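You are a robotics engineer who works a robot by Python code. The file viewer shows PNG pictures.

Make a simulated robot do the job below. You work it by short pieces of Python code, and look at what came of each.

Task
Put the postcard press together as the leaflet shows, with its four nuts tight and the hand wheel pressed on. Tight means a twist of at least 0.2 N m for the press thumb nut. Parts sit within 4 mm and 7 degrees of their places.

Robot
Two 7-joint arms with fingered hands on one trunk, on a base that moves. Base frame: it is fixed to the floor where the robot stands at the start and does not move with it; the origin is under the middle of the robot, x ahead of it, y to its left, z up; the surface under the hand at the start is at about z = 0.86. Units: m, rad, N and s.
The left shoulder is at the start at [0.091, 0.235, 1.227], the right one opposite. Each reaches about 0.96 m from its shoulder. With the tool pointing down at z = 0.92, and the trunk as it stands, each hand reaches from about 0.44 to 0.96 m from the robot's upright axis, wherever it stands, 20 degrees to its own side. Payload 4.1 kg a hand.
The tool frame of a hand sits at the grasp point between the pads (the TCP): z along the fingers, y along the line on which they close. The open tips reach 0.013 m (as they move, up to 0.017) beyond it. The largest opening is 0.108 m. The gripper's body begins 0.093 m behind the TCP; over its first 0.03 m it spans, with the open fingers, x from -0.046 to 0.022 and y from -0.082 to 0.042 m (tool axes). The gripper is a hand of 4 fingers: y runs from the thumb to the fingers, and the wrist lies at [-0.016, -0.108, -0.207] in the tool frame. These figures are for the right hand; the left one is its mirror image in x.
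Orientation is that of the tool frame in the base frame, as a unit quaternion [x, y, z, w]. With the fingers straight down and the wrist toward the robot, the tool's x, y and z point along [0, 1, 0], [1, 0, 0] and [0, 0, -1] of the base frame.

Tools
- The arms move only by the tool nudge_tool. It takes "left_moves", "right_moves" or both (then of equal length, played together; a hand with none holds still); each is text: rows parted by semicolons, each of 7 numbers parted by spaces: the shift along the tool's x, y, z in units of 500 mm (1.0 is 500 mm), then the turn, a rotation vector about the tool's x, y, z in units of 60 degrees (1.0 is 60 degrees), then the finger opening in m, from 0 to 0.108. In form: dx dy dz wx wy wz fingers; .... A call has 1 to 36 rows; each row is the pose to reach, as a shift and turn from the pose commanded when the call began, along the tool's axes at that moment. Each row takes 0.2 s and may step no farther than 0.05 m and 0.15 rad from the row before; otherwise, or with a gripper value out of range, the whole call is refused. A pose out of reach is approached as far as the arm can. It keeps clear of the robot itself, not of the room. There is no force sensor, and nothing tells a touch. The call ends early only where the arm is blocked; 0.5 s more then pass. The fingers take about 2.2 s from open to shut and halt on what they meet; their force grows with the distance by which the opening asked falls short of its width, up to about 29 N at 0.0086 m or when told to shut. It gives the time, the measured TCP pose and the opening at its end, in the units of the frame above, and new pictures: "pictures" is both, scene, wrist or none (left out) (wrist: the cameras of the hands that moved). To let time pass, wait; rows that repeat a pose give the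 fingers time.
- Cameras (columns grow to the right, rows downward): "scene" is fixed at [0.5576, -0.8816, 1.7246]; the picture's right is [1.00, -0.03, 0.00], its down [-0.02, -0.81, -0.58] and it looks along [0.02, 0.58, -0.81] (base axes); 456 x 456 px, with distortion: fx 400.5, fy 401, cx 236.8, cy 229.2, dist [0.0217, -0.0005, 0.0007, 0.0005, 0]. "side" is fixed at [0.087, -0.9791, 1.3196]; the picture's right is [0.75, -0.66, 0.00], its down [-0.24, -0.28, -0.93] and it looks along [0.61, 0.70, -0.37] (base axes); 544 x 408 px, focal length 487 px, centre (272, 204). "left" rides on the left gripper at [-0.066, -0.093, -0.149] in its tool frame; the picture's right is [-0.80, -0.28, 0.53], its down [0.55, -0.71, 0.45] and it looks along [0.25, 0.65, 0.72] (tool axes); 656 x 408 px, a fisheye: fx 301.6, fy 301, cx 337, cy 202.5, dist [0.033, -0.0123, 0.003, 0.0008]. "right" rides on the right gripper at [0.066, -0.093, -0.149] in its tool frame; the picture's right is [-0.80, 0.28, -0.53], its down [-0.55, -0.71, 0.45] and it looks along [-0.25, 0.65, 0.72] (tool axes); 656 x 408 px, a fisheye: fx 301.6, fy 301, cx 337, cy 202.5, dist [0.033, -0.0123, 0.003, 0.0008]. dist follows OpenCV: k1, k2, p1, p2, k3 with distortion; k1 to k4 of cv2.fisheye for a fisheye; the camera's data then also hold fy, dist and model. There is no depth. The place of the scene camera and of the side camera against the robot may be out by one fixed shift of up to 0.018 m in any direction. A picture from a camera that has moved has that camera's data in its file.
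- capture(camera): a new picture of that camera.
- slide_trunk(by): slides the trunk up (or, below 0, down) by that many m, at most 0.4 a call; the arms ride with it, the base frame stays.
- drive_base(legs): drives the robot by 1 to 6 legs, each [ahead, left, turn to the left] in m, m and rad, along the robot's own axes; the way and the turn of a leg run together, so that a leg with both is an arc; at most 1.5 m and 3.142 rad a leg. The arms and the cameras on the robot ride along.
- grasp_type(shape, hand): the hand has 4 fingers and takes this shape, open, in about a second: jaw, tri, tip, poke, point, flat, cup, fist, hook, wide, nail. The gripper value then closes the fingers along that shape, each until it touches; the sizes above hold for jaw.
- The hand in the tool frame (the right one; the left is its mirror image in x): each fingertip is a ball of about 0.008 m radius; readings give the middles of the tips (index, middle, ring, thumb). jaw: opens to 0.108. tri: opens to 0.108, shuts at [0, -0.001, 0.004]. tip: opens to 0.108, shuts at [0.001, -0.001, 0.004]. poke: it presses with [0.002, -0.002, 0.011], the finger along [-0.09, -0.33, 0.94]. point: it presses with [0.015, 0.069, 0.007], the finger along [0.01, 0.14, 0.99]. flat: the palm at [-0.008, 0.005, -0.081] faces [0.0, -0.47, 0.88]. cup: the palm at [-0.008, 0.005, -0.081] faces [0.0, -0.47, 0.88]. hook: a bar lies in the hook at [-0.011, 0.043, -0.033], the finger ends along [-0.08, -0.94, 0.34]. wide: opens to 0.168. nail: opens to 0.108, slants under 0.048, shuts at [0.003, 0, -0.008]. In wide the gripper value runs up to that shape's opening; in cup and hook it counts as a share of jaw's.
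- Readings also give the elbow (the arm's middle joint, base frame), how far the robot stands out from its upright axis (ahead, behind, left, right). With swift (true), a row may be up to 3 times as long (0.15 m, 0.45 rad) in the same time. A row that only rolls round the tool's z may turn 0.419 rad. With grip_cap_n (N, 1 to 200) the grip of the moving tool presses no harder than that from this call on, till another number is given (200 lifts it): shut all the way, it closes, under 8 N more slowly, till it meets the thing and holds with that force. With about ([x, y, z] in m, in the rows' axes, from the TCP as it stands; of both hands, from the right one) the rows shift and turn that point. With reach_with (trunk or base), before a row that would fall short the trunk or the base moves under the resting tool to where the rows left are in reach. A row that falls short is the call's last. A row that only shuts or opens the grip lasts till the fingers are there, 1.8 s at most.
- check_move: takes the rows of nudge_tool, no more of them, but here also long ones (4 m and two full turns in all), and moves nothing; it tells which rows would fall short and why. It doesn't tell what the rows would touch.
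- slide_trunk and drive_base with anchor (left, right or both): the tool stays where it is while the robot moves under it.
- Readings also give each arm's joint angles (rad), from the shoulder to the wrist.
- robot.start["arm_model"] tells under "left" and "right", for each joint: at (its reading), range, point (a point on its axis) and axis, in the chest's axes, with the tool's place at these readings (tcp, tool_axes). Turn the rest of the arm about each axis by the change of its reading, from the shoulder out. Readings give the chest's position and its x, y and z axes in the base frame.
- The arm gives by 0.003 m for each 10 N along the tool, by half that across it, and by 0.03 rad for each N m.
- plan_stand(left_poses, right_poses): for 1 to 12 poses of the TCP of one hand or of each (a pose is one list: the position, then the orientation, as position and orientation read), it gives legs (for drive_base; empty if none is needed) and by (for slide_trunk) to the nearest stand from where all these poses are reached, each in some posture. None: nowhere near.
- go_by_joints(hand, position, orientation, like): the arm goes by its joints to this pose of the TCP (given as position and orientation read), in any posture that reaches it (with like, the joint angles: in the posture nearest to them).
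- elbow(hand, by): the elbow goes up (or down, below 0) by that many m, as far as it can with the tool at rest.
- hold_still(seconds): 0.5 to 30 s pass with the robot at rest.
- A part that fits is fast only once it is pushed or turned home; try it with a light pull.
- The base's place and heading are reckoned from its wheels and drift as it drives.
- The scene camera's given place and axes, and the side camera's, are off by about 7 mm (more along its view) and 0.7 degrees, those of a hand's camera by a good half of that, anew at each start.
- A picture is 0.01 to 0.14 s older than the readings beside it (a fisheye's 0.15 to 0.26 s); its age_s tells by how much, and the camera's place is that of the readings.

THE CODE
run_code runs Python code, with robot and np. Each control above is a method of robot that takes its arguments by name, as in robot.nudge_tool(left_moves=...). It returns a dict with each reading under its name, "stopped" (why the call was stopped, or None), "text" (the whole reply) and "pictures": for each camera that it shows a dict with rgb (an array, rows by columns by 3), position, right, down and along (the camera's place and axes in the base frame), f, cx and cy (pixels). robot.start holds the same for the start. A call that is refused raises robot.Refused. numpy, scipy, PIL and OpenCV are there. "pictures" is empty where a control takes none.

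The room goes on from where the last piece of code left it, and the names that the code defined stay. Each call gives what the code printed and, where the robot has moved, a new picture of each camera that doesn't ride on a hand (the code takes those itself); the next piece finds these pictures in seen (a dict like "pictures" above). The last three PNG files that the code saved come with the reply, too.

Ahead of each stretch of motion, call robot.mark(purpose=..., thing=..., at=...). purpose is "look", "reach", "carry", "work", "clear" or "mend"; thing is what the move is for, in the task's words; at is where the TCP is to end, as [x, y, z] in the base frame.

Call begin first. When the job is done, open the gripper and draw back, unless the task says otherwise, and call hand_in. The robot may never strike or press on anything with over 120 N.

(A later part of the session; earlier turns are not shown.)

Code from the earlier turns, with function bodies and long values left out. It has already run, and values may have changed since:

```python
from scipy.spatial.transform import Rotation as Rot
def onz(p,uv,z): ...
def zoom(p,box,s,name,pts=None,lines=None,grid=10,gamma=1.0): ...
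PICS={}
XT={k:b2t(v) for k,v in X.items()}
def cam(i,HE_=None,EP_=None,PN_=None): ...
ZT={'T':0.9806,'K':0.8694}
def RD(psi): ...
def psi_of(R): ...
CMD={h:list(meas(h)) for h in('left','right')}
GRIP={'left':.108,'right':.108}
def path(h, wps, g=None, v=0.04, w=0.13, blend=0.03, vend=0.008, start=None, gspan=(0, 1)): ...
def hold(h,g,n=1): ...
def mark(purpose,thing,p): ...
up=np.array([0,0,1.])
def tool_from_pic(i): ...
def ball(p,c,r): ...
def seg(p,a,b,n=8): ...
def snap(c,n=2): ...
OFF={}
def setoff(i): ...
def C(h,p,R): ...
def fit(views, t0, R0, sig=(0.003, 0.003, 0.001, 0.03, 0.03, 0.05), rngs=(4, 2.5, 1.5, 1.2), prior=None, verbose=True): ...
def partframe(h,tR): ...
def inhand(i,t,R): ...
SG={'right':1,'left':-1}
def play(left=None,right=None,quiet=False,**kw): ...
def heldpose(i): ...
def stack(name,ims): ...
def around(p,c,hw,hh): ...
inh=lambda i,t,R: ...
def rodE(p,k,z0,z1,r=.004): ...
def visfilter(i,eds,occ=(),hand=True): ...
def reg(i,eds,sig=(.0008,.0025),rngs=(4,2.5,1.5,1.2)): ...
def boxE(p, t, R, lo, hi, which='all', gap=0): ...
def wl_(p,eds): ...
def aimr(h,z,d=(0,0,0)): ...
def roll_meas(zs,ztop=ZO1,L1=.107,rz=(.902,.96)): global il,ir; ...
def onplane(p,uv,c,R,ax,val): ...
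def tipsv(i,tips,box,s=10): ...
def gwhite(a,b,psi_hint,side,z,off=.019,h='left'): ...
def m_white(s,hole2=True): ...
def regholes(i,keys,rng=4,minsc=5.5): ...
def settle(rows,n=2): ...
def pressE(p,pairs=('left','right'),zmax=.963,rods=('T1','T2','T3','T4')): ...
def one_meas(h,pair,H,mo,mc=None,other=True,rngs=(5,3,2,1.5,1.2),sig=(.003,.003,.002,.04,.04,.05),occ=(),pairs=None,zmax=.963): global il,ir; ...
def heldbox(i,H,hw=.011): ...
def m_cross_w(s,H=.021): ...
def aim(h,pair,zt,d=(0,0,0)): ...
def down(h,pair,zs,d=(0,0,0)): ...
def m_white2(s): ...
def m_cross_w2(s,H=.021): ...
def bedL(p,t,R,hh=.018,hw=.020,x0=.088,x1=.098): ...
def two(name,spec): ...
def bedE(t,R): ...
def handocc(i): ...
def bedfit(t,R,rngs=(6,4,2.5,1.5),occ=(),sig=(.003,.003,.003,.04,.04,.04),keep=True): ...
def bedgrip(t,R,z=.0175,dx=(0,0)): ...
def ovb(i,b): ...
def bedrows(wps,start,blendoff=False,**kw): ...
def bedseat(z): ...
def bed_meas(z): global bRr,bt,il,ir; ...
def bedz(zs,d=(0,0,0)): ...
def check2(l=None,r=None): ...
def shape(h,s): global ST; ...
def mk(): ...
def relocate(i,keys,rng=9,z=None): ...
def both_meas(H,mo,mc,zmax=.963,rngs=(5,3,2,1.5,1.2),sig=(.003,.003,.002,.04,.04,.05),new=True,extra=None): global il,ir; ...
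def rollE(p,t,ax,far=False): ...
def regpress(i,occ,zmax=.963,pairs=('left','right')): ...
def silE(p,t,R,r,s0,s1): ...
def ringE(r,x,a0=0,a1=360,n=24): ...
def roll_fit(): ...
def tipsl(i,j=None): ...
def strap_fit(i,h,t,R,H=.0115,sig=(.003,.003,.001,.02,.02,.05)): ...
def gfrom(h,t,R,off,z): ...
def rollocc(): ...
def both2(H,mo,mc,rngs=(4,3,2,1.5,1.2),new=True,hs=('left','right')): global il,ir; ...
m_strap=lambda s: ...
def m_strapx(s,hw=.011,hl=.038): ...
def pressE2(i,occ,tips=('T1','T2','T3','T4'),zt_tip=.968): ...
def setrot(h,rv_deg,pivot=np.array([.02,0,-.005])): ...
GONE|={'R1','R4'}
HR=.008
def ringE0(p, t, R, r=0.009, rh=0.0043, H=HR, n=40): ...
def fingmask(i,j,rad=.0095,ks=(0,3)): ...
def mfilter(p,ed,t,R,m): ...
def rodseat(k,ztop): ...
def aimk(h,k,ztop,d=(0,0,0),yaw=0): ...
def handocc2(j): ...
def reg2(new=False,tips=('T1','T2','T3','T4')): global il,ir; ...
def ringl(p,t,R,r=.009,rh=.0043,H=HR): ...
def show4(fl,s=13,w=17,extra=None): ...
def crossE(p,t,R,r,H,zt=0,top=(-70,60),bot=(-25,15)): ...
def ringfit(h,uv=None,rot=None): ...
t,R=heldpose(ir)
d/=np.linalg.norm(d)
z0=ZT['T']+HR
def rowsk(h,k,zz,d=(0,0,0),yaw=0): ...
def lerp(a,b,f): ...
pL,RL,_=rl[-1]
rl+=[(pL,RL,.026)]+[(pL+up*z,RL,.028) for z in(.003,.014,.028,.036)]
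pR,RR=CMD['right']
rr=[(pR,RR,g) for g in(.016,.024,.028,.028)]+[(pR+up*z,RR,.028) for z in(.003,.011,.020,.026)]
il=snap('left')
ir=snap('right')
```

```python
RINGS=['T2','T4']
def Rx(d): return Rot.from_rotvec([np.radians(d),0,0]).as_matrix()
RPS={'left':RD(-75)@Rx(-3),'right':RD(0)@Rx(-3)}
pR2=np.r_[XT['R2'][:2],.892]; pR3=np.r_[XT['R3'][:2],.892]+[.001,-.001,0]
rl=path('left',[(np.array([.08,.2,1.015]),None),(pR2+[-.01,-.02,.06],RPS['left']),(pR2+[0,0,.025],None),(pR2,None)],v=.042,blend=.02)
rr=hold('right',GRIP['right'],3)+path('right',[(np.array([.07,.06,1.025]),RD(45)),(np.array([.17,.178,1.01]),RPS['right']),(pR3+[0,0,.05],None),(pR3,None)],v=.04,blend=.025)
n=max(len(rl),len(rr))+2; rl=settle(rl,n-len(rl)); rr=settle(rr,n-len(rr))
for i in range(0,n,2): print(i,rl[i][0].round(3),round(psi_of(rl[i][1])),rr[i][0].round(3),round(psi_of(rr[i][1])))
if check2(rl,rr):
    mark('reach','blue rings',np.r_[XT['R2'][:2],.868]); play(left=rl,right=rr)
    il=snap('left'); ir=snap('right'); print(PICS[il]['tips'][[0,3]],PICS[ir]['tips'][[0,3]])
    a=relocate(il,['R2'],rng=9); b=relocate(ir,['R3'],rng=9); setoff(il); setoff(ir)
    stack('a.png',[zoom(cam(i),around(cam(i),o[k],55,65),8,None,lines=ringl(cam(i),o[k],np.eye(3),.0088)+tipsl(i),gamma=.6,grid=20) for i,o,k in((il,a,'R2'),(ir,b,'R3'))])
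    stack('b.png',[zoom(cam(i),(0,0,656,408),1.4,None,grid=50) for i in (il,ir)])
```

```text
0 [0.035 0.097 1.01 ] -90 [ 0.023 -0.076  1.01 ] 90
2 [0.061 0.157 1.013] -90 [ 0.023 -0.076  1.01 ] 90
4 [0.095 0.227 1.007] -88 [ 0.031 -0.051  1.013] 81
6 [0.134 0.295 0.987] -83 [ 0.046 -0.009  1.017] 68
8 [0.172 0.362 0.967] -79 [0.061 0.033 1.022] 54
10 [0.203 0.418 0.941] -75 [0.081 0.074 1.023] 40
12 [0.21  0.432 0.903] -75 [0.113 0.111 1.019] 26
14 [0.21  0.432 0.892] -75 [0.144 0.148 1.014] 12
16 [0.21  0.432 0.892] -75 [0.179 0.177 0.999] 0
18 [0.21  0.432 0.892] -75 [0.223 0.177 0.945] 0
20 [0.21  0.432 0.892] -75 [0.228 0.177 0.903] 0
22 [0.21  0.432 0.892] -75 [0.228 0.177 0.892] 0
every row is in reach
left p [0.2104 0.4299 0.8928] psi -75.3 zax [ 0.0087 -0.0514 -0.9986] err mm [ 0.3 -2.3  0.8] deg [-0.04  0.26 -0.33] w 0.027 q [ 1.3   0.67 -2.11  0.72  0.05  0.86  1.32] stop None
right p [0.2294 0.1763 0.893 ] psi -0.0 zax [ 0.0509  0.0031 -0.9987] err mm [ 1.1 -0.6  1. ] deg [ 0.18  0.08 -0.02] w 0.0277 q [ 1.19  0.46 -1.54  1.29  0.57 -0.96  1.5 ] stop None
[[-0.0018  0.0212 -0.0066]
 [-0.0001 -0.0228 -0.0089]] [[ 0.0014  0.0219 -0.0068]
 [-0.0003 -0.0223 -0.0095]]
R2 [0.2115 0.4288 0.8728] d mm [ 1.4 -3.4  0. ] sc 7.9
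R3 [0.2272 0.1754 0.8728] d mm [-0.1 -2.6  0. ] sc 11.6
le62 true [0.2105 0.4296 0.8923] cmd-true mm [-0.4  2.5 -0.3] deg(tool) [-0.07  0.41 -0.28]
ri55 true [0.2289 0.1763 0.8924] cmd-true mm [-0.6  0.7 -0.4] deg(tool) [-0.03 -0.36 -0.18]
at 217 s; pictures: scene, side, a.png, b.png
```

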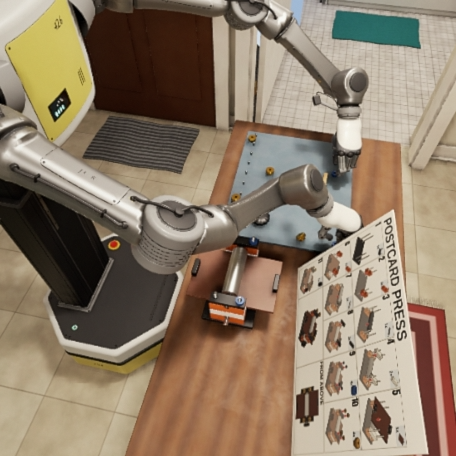

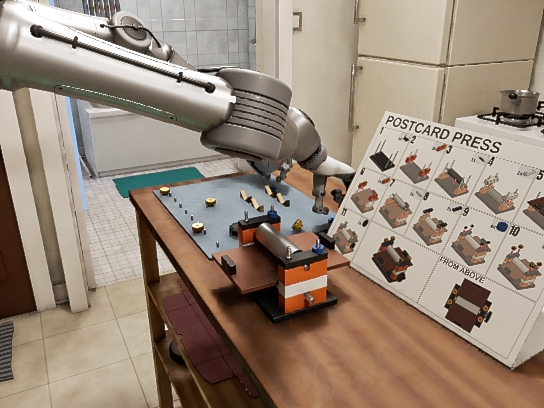

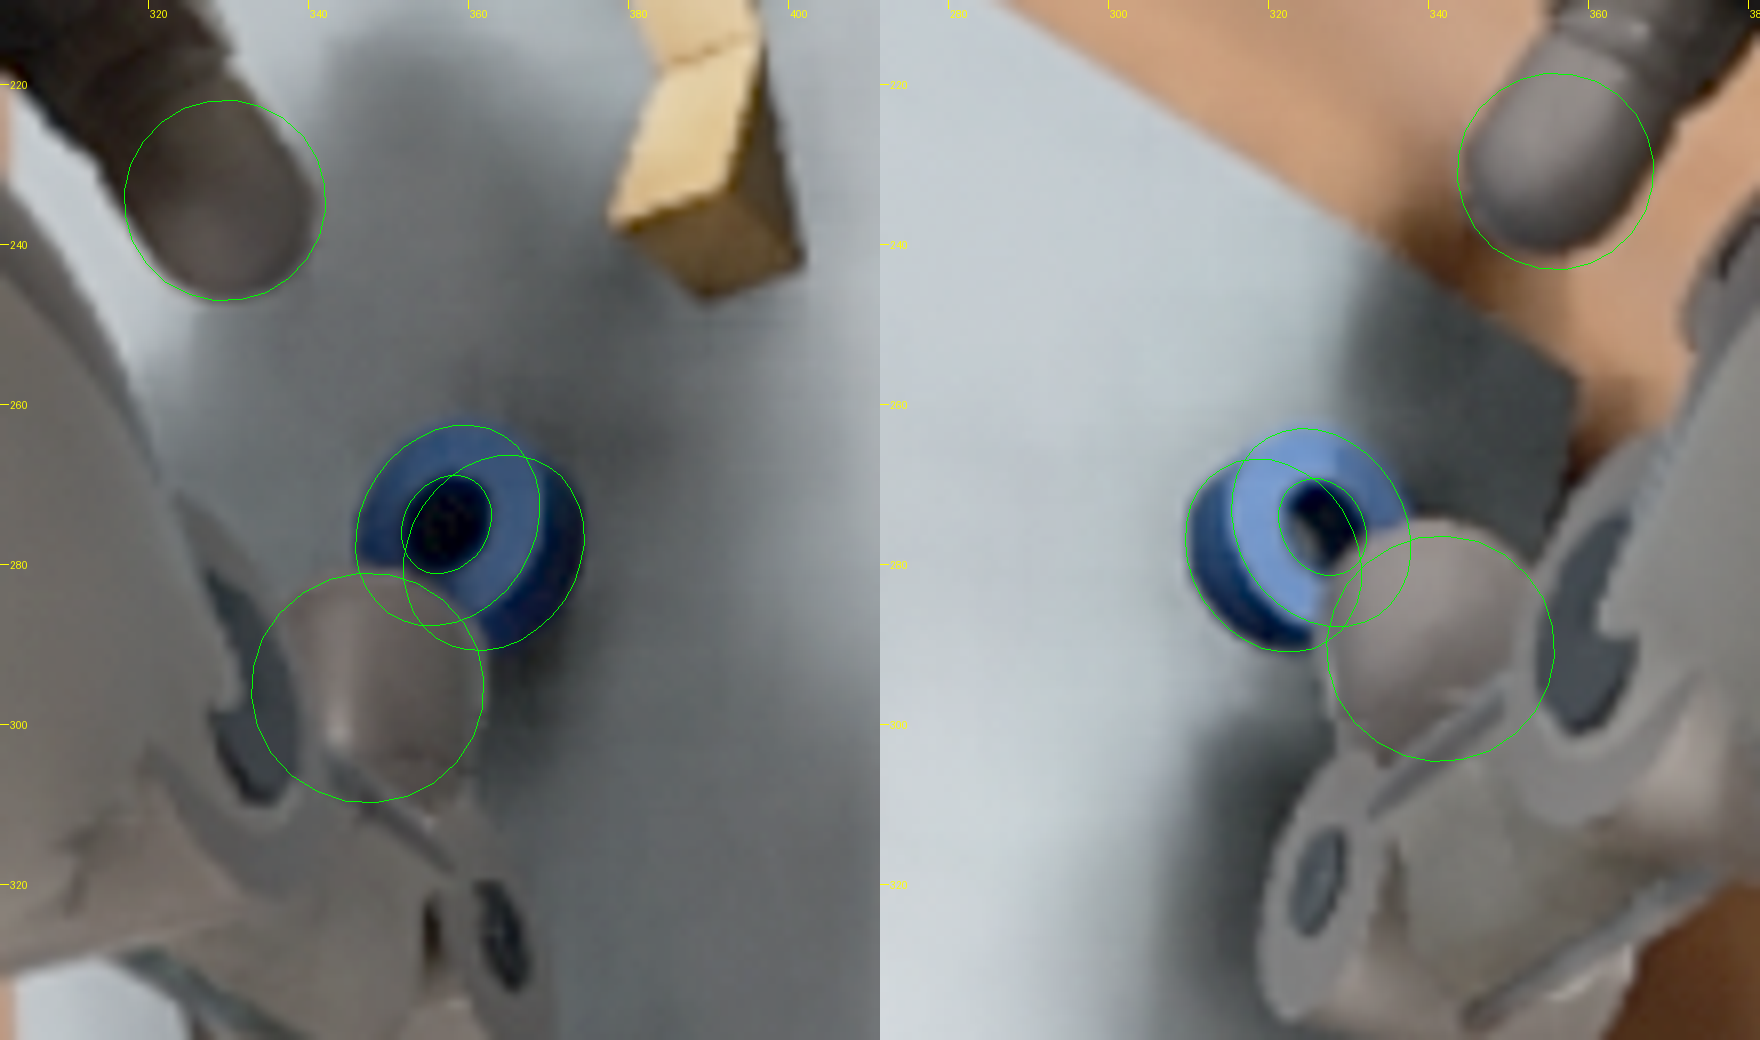

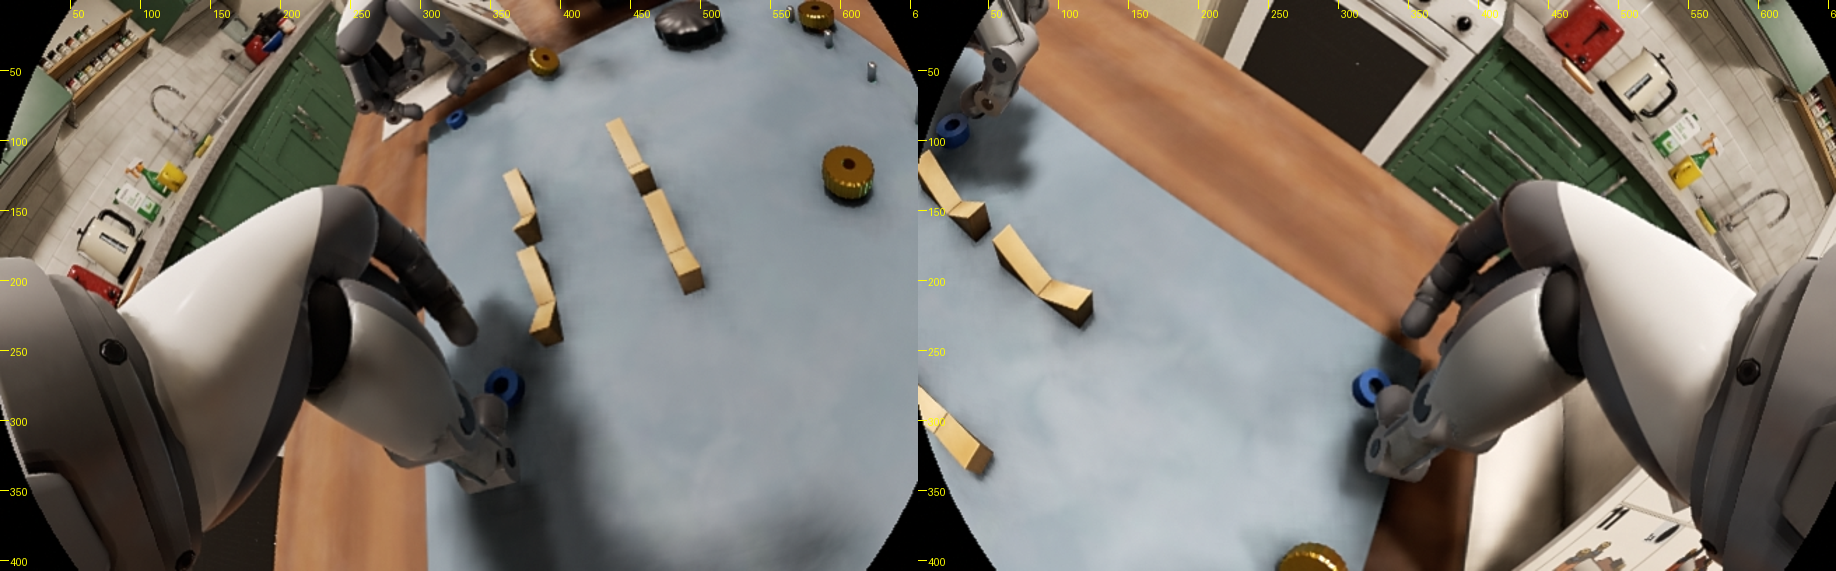

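```python
RP={'left':a['R2'],'right':b['R3']}
rows={}
for h in('left','right'):
    R=RPS[h]; p=np.r_[RP[h][:2],.8675]-R[:,0]*.0008*SG[h]; cp,cR=C(h,p,R)
    rows[h]=[(cp+up*z,cR,.028) for z in(.017,.009,.003,0,0)]
play(left=rows['left'],right=rows['right'],grip_cap_n=5)
mark('carry','blue rings',np.r_[XT['T1'][:2],.963])
rows={h:hold(h,0.,2)+[(CMD[h][0]+up*z,CMD[h][1],0.) for z in(.008,.016,.024,.032,.032)] for h in('left','right')}
play(left=rows['left'],right=rows['right'])
il=snap('left'); ir=snap('right'); print(PICS[il]['tips'][[0,3]],PICS[ir]['tips'][[0,3]]); GONE|={'R2','R3'}
ims=[]
for i,h in((il,'left'),(ir,'right')):
    tp,tR=tool_from_pic(i); ims.append(zoom(cam(i),around(cam(i),tp,40,45),11,None,gamma=.5,grid=10))
stack('a.png',ims)
```

```text
left p [0.2111 0.4307 0.8691] psi -74.8 zax [ 0.0147 -0.0499 -0.9986] err mm [-0.8 -0.8  1.9] deg [-0.    0.35 -0.05] w 0.0276 q [ 1.25  0.63 -2.11  0.64  0.07  0.87  1.29] stop None
right p [0.2268 0.1766 0.869 ] psi -0.0 zax [ 0.0534 -0.0066 -0.9985] err mm [0.2 1.3 1.9] deg [-0.01 -0.03 -0.19] w 0.0277 q [ 1.16  0.44 -1.57  1.24  0.54 -0.93  1.52] stop None
left p [0.2124 0.43   0.9004] psi -74.8 zax [ 0.0147 -0.0499 -0.9986] err mm [ 0.5 -1.4  1.2] deg [-0.    0.35 -0.05] w 0.0123 q [ 1.31  0.69 -2.1   0.75  0.03  0.84  1.33] stop None
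right p [0.2285 0.1751 0.9   ] psi 0.1 zax [ 0.0506 -0.0069 -0.9987] err mm [ 1.9 -0.2  0.9] deg [-0.03  0.13 -0.1 ] w 0.0147 q [ 1.2   0.47 -1.54  1.31  0.58 -0.98  1.5 ] stop None
[[-0.0029  0.0128 -0.007 ]
 [-0.002  -0.0156 -0.0096]] [[ 0.0027  0.0137 -0.0074]
 [ 0.0008 -0.0157 -0.0093]]
at 221 s; pictures: scene, side, a.png
```

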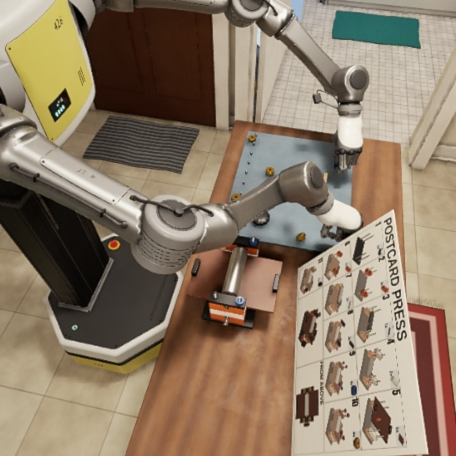

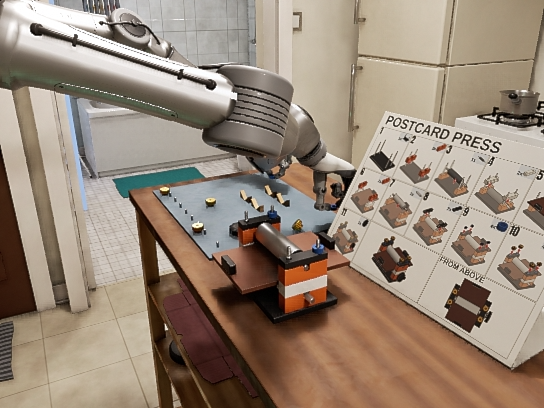

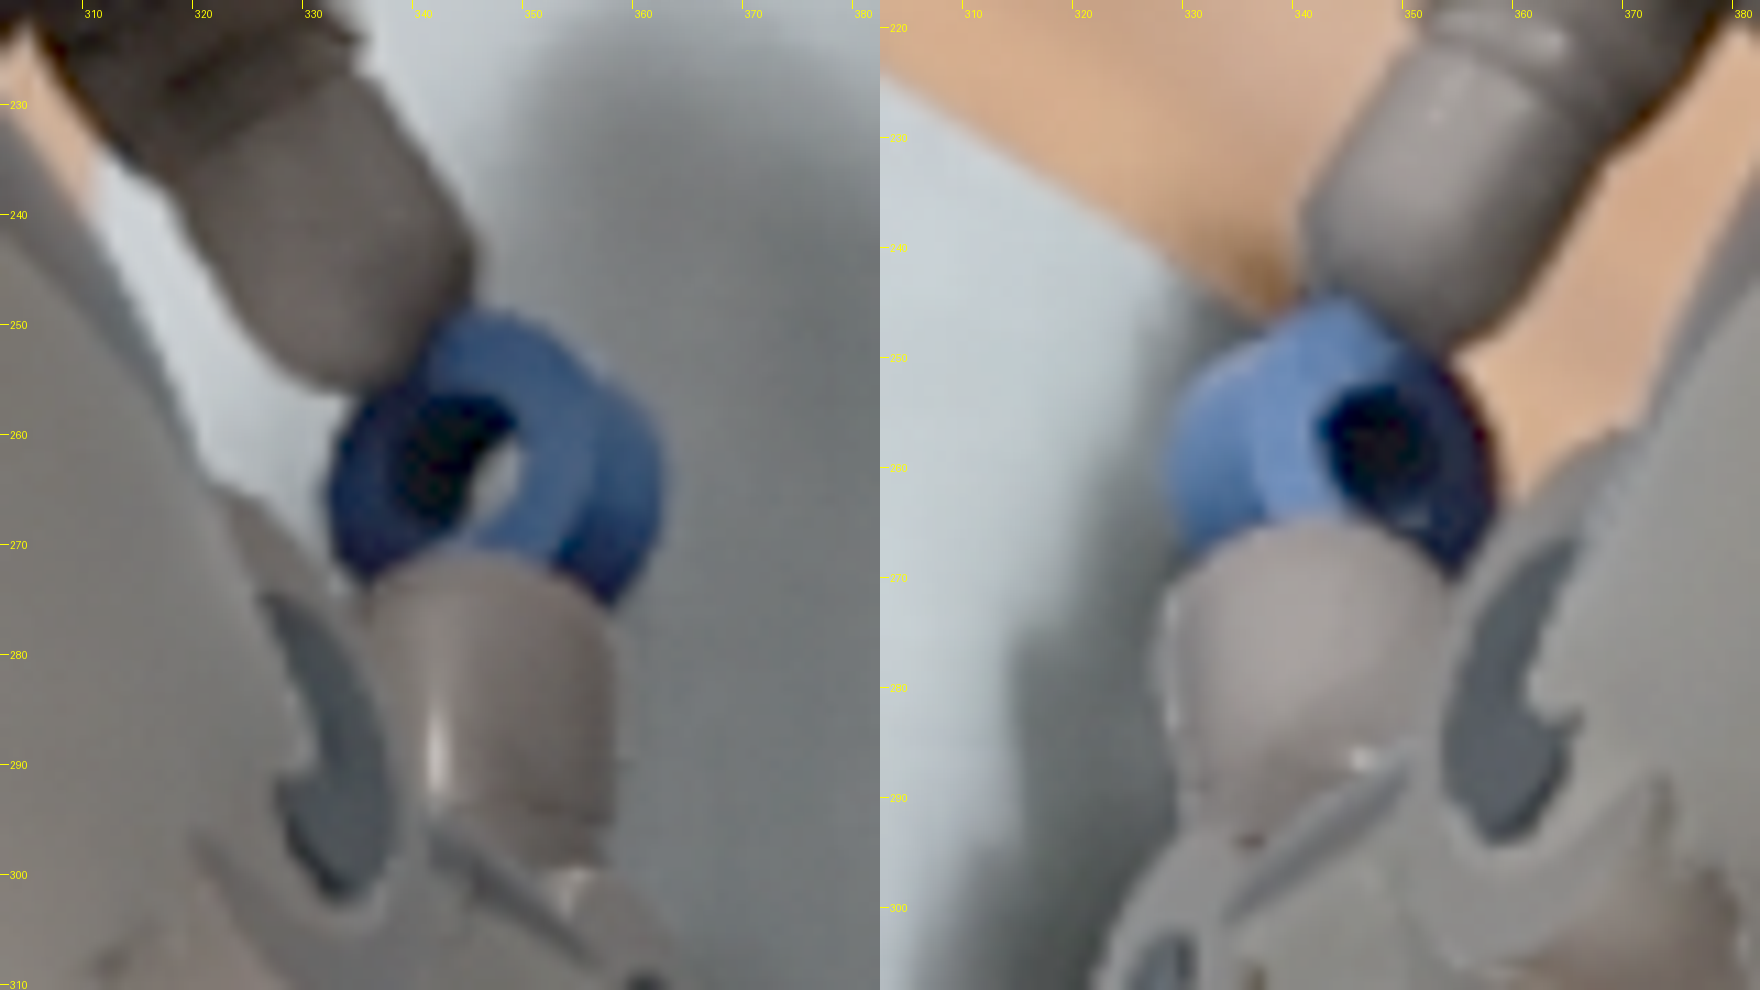

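```python
def ringown(i,h,uv,z=.003):
    p=cam(i); tp,tR=tool_from_pic(i); t=np.ravel(onz(p,np.array(uv,float),tp[2]+z)); x=partframe(h,tR)[:,0].copy(); x[2]=0; x/=np.linalg.norm(x); R=np.array([x,np.cross(up,x),up]).T
    for it in range(2):
        ed=mfilter(p,ringE0(p,t,R,r=.0088),t,R,fingmask(i,i,.009)); t,R=fit([(p,ed)],t,R,sig=(.002,.002,.0003,.1,.1,.001),rngs=(2.5,1.5,1.2),verbose=False)
    inhand(i,t,R)
ringown(il,'left',(344,262.5)); ringown(ir,'right',(347.5,259))
setrot('left',[-2,0,0],pivot=np.array([0,0,-.004])); setrot('right',[2,-2,0],pivot=np.array([0,0,-.004]))
OFF['left']=(np.array([.0012,.001,0.0003]),np.eye(3)); OFF['right']=(np.array([.0004,.002,.0015]),np.eye(3))
ZH=ZT['T']+HR+.007
pl,Rl=aimk('left','T1',ZH); pr,Rr=aimk('right','T3',ZH)
cl_,cr_=CMD['left'],CMD['right']
rr=path('right',[(cr_[0]+[-.005,0,.04],None),(np.array([.13,.15,1.015]),RD(25)),(np.array([.03,.0,1.022]),RD(70)),(pr+[.003,.008,.016],Rr),(pr,Rr)],v=.038,blend=.025)
rl=hold('left',0,1)+path('left',[(cl_[0]+[-.003,-.005,.04],None),(np.array([.08,.25,1.01]),None),(pl+[0.01,.03,.018],Rl),(pl,Rl)],v=.03,blend=.025)
n=max(len(rl),len(rr))+2; rl=settle(rl,n-len(rl)); rr=settle(rr,n-len(rr))
for i in range(0,n,2): print(i,rl[i][0].round(3),round(psi_of(rl[i][1])),rr[i][0].round(3),round(psi_of(rr[i][1])))
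if check2(rl,rr):
    play(left=rl,right=rr)
    eds=reg2(True,tips=('T2','T4')) if False else reg2(True,tips=())
    show4(lambda p,t,R:ringl(p,t,R,.0088))
    stack('b.png',[zoom(cam(il),(290,80,510,365),4,None,gamma=.6,grid=20,lines=wl_(cam(il),eds[il])),zoom(cam(ir),(180,80,400,365),4,None,gamma=.6,grid=20,lines=wl_(cam(ir),eds[ir]))])
```

```text
in tool [-2.6  0.1 -2.9] rot [-2.44  0.71 -0.02]
in tool [-0.9  3.  -2.8] rot [ 0.47 -1.96 -0.05]
left [-2.44  0.71 -0.02] -> [-2, 0, 0] [-0.0025  0.0001 -0.0029]
right [ 0.47 -1.96 -0.05] -> [2, -2, 0] [-0.0009  0.0032 -0.0028]
0 [0.212 0.431 0.899] -75 [0.224 0.175 0.916] 0
2 [0.205 0.421 0.937] -75 [0.19  0.167 0.965] 9
4 [0.175 0.38  0.958] -75 [0.137 0.15  1.008] 23
6 [0.142 0.335 0.976] -75 [0.101 0.106 1.017] 38
8 [0.11  0.291 0.994] -75 [0.068 0.057 1.019] 53
10 [0.077 0.246 1.009] -76 [0.035 0.008 1.021] 68
12 [0.045 0.199 1.01 ] -81 [-0.005 -0.041  1.015] 82
14 [0.012 0.151 1.011] -86 [-0.029 -0.072  1.004] 89
16 [-0.016  0.106  1.006] -90 [-0.031 -0.077  0.994] 89
18 [-0.025  0.081  0.993] -91 [-0.031 -0.077  0.994] 89
20 [-0.025  0.081  0.993] -91 [-0.031 -0.077  0.994] 89
every row is in reach
left p [-0.0244  0.0809  0.9943] psi -90.6 zax [-0.0064 -0.0329 -0.9994] err mm [ 0.8 -0.5  1.2] deg [ 0.12  0.35 -0.  ] w 0.0001 q [ 1.78  0.46 -2.15  1.66 -0.1   0.17  1.76] stop None
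right p [-0.0303 -0.0766  0.9937] psi 89.8 zax [ 0.0356  0.0403 -0.9986] err mm [ 0.6  0.2 -0.5] deg [ 0.32 -0.03  0.35] w 0.0 q [ 1.27  1.43 -1.54  2.03  2.18 -0.71 -1.12] stop None
reg le64 [ 0.98 -0.06  0.9   3.54  0.6   0.88] [-0.4, 0.05, 0.1, 0.1, 0.0, 0.1, 0.35, 0.4, 0.0, -0.2, -0.25, -0.4, -0.3, -0.8, 0.6, 0.6, -0.2, 0.1, 0.6]
le64 true [-0.0264  0.0795  0.9916] cmd-true mm [1.2 1.8 1.4] deg(tool) [-0.04  0.49 -0.28]
reg ri57 [-0.84  1.15  0.25 -1.02 -0.28 -0.82] [0.0, 0.1, -0.3, -0.6, 0.1, -0.5, 1.15, -0.5, 0.9, -0.7, 0.2, -1.1, -0.95, 0.0, 0.1, 0.3, 1.1]
ri57 true [-0.032  -0.0789  0.9916] cmd-true mm [1.1 2.  2.6] deg(tool) [ 0.11 -0.12  0.14]
at 226 s; pictures: scene, side, a.png, b.png
```

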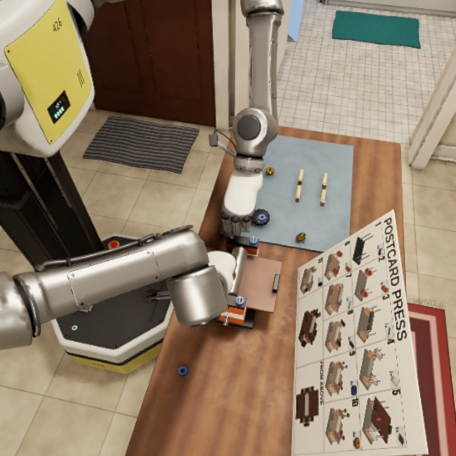

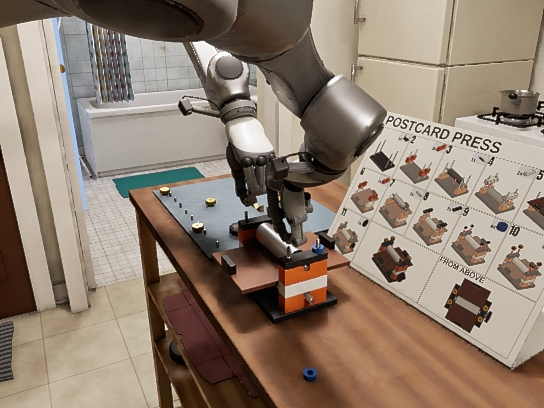

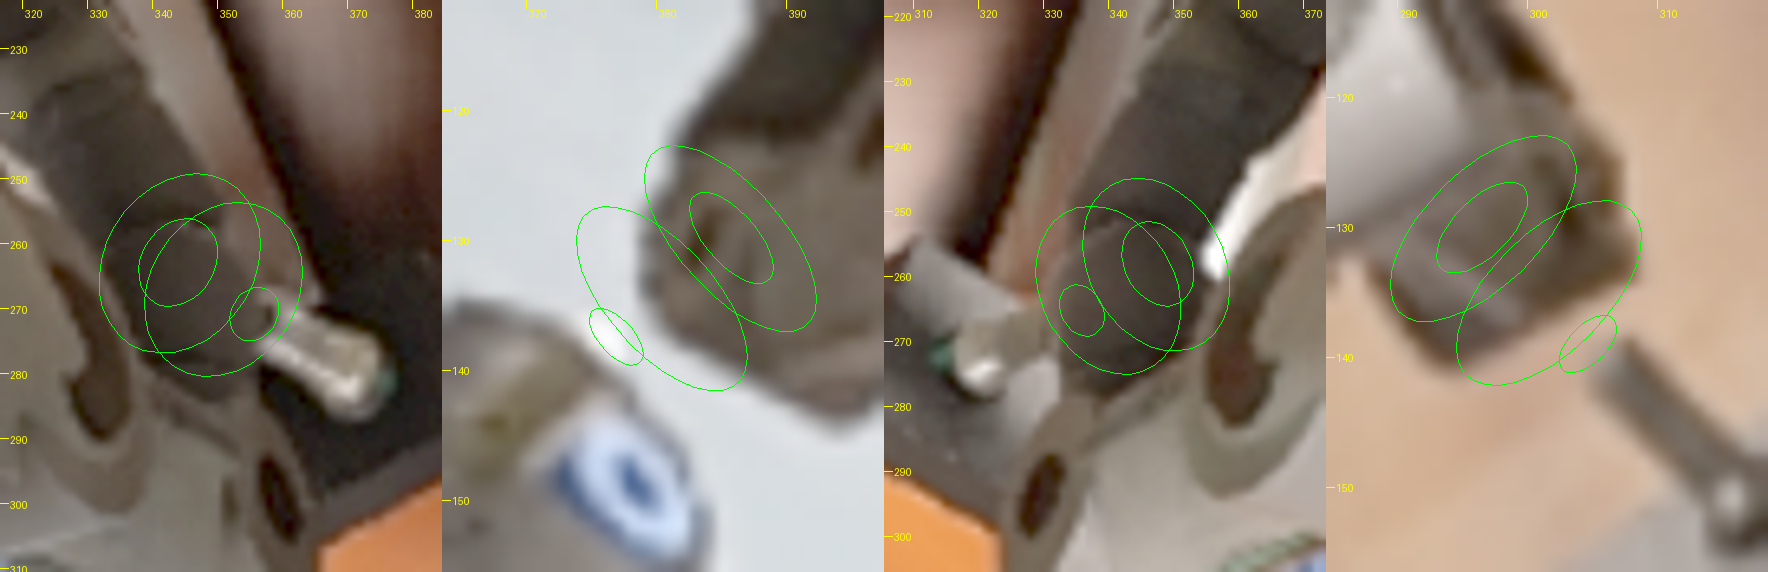

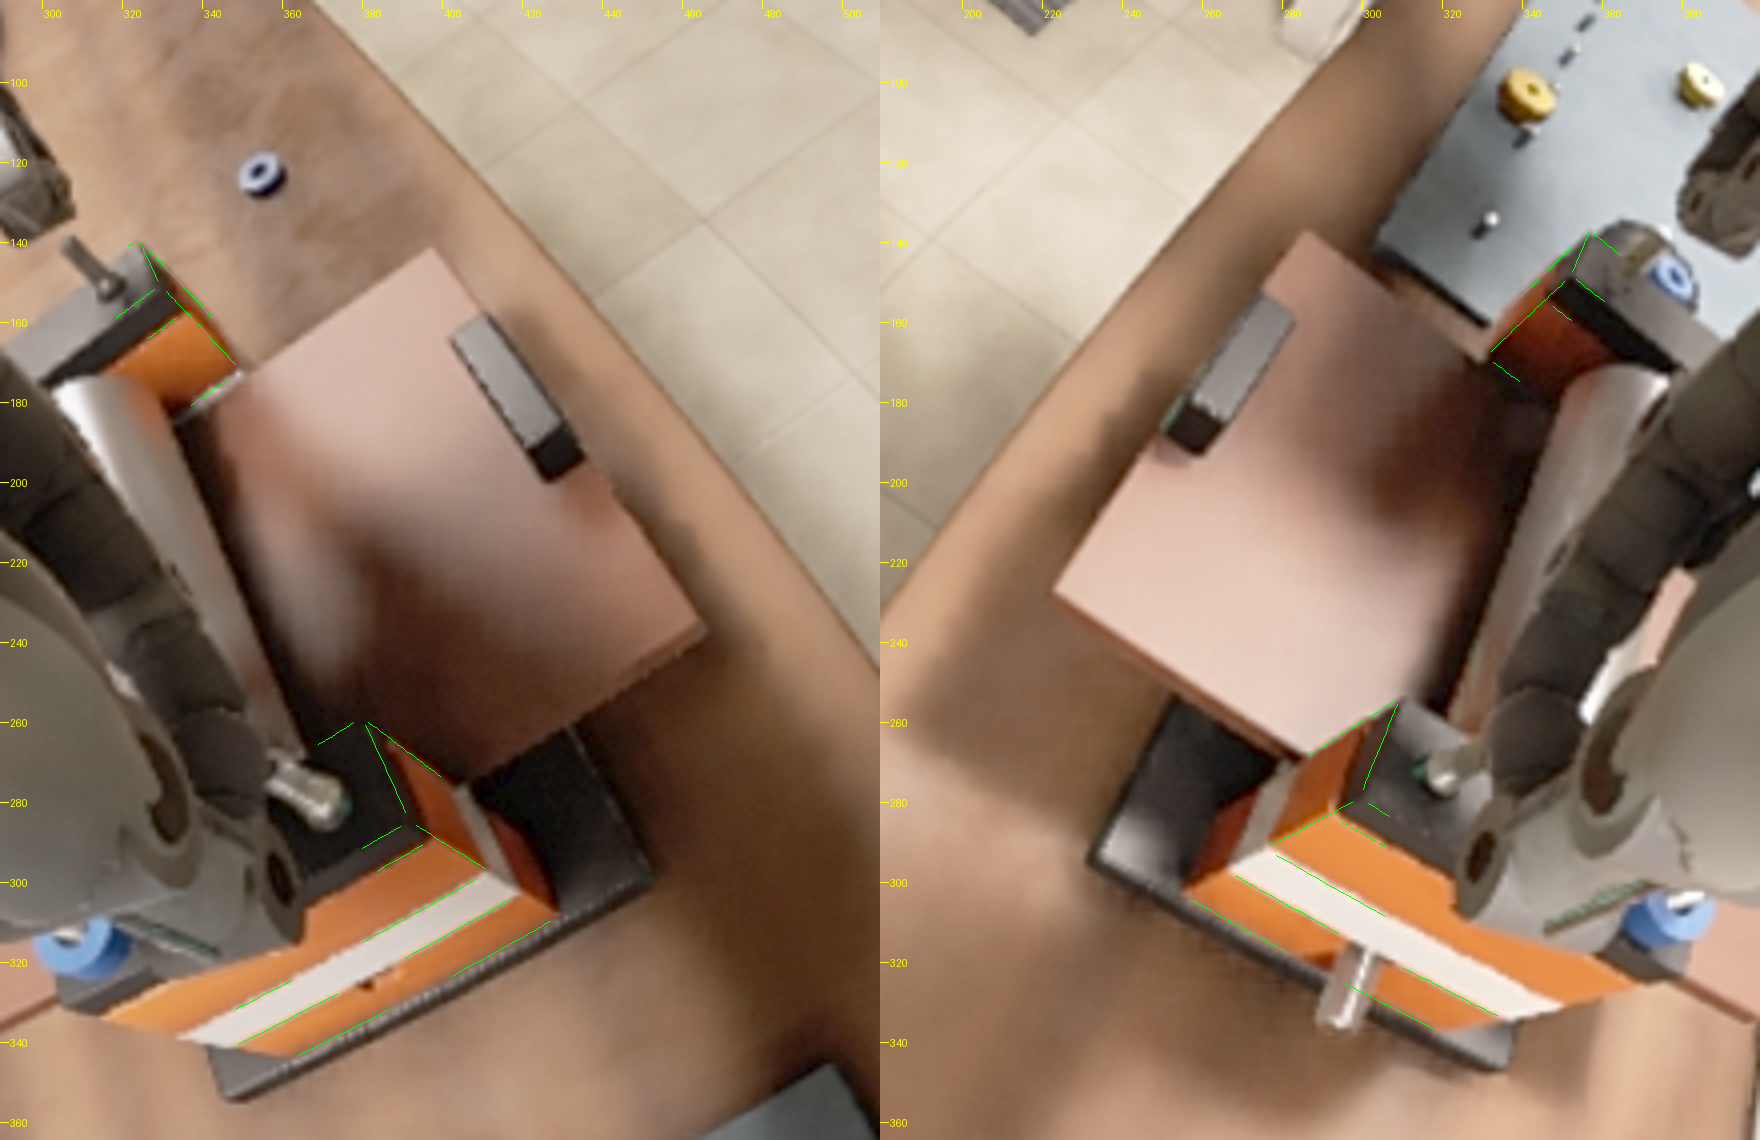

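```python
for k in('le41','ri35','le44','le46','le47','le52','ri45'): print(k,PICS[k]['tips'][[0,1,3]].round(4).tolist())
ims=[zoom(cam('le63'),(235,10,355,110),7,None,lines=tipsl('le63','ri56'),gamma=.6,grid=20),zoom(cam('ri48'),(70,20,170,135),7,None,lines=tipsl('ri48','le55'),gamma=.6,grid=20)]
stack('a.png',ims)
stack('b.png',[zoom(cam('ri56'),(0,0,100,110),8,None,lines=tipsl('ri56','le63'),gamma=.6,grid=20),zoom(cam('ri49'),(60,20,180,140),8,None,lines=tipsl('ri49','le56'),gamma=.6,grid=20)])
isc=snap('scene'); isd=snap('side')
```

```text
le41 [[-0.0088, 0.0161, 0.0042], [0.0099, 0.0158, 0.0033], [-0.0006, -0.0169, 0.0027]]
ri35 [[0.0095, 0.0153, 0.0042], [-0.009, 0.0157, 0.0036], [0.0002, -0.0165, 0.0034]]
le44 [[-0.01, 0.0149, 0.0056], [0.0099, 0.0153, 0.0044], [-0.0006, -0.0169, 0.0027]]
le46 [[-0.0094, 0.0233, 0.0037], [0.0091, 0.0233, 0.0049], [0.0011, -0.023, 0.0013]]
le47 [[-0.0092, 0.0226, 0.0043], [0.0091, 0.0233, 0.0049], [0.0005, -0.0226, 0.0032]]
le52 [[-0.009, 0.0172, 0.0042], [0.0096, 0.0175, 0.0029], [0.0002, -0.0151, 0.0016]]
ri45 [[0.0101, 0.0129, 0.005], [-0.0089, 0.0142, 0.0039], [-0.001, -0.0191, 0.0027]]
at 226 s; pictures: a.png, b.png
```

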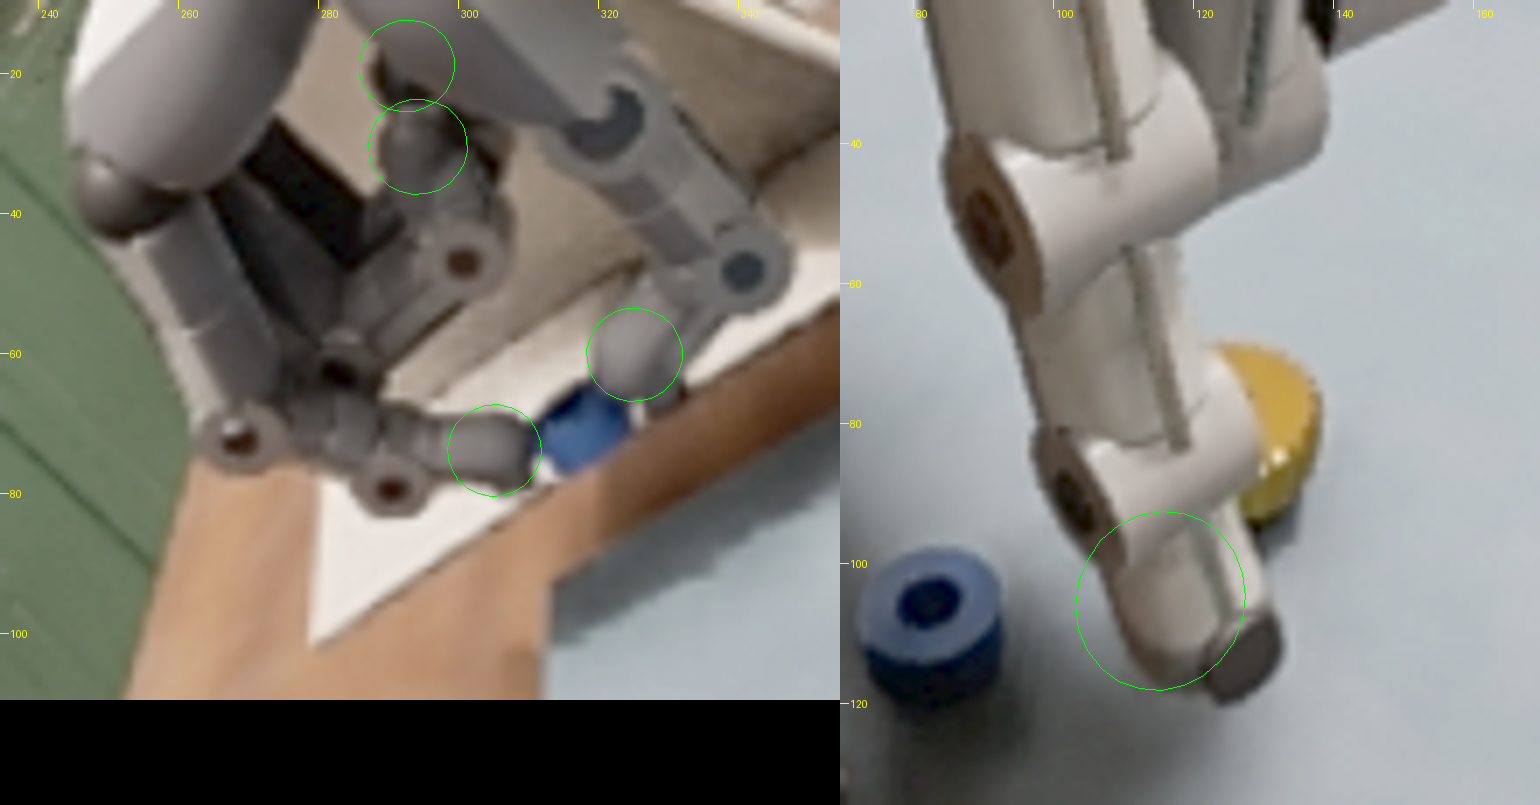

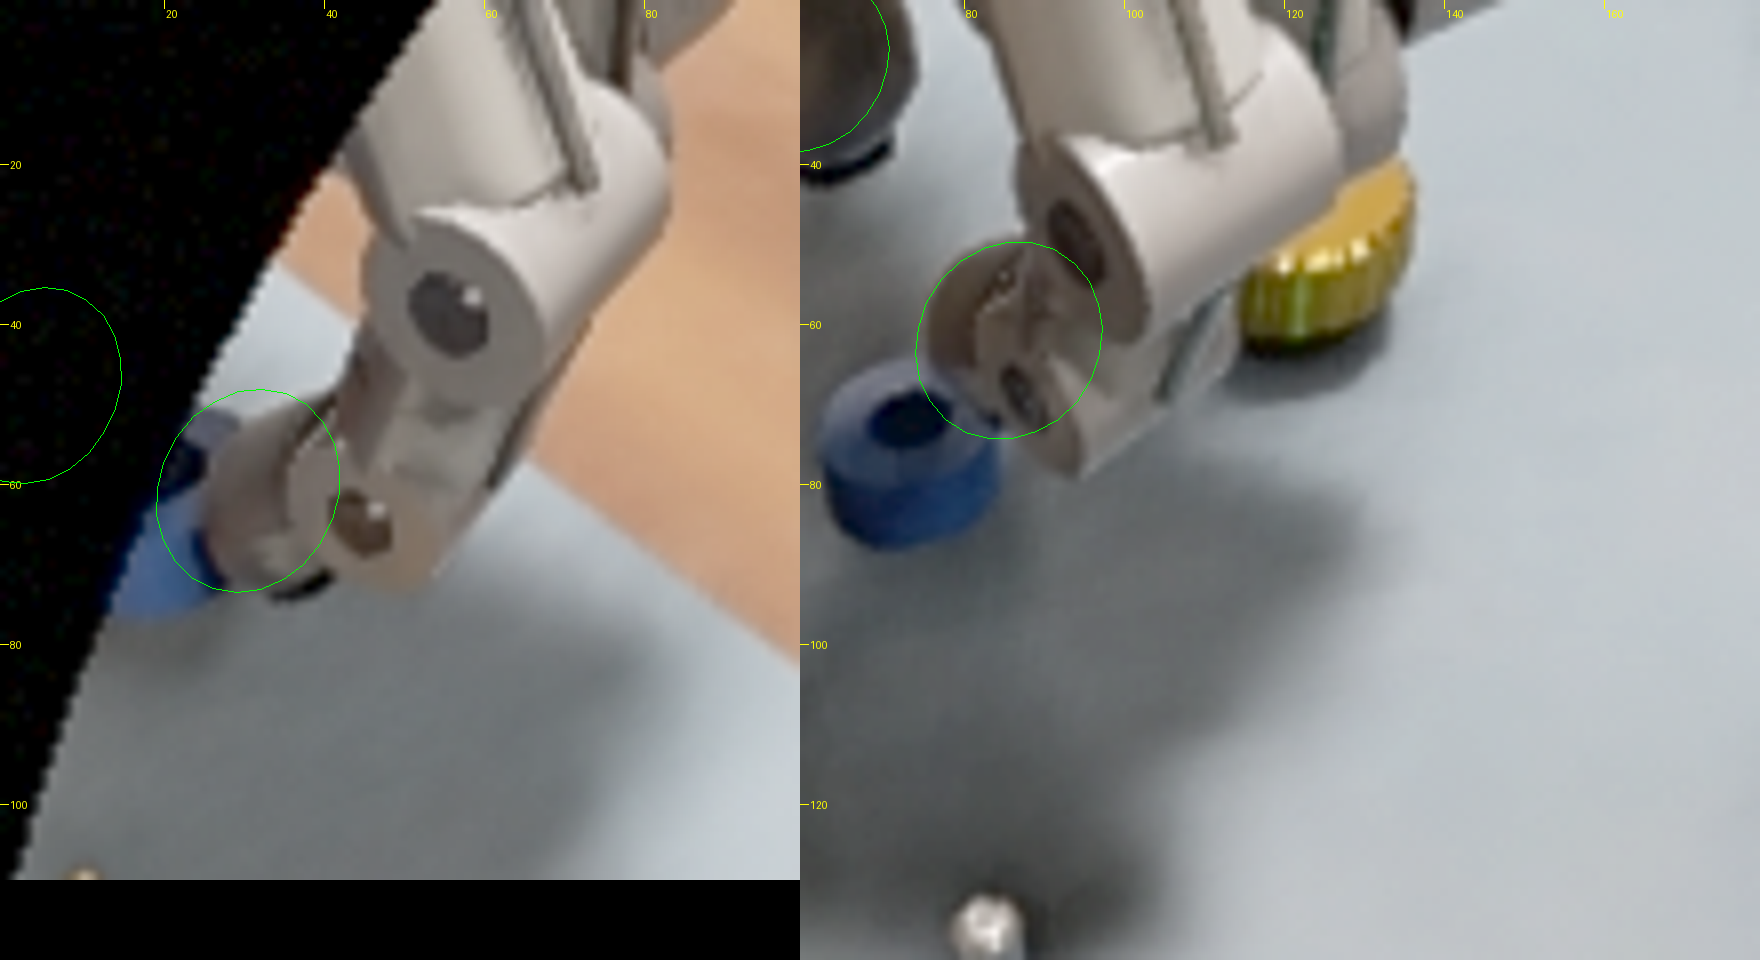

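```python
def tipz(i,j,k,w=35,s=9):
    tp,tR=tool_from_pic(j); c=tp+tR@PICS[j]['tips'][k]; p=cam(i)
    ax=[seg(p,c,c+tR[:,2]*.012),seg(p,c+tR[:,2]*.012-tR[:,1]*.008,c+tR[:,2]*.012+tR[:,1]*.008)]
    return zoom(p,around(p,c,w,w),s,None,lines=[ball(p,c,.008)]+ax,gamma=.6,grid=10)
stack('a.png',[tipz('ri43','le50',0),tipz('ri44','le51',0),tipz('ri42','le49',0)])
stack('b.png',[tipz('ri34','le40',0,22,14),tipz('le39','ri33',0,22,14),tipz('le39','ri33',3,22,14)])
stack('c.png',[tipz('ri41','le48',0,22,14),tipz('ri41','le48',3,22,14),tipz('le55','ri48',3,22,14)])
```

```text
at 226 s; pictures: a.png, b.png, c.png
```

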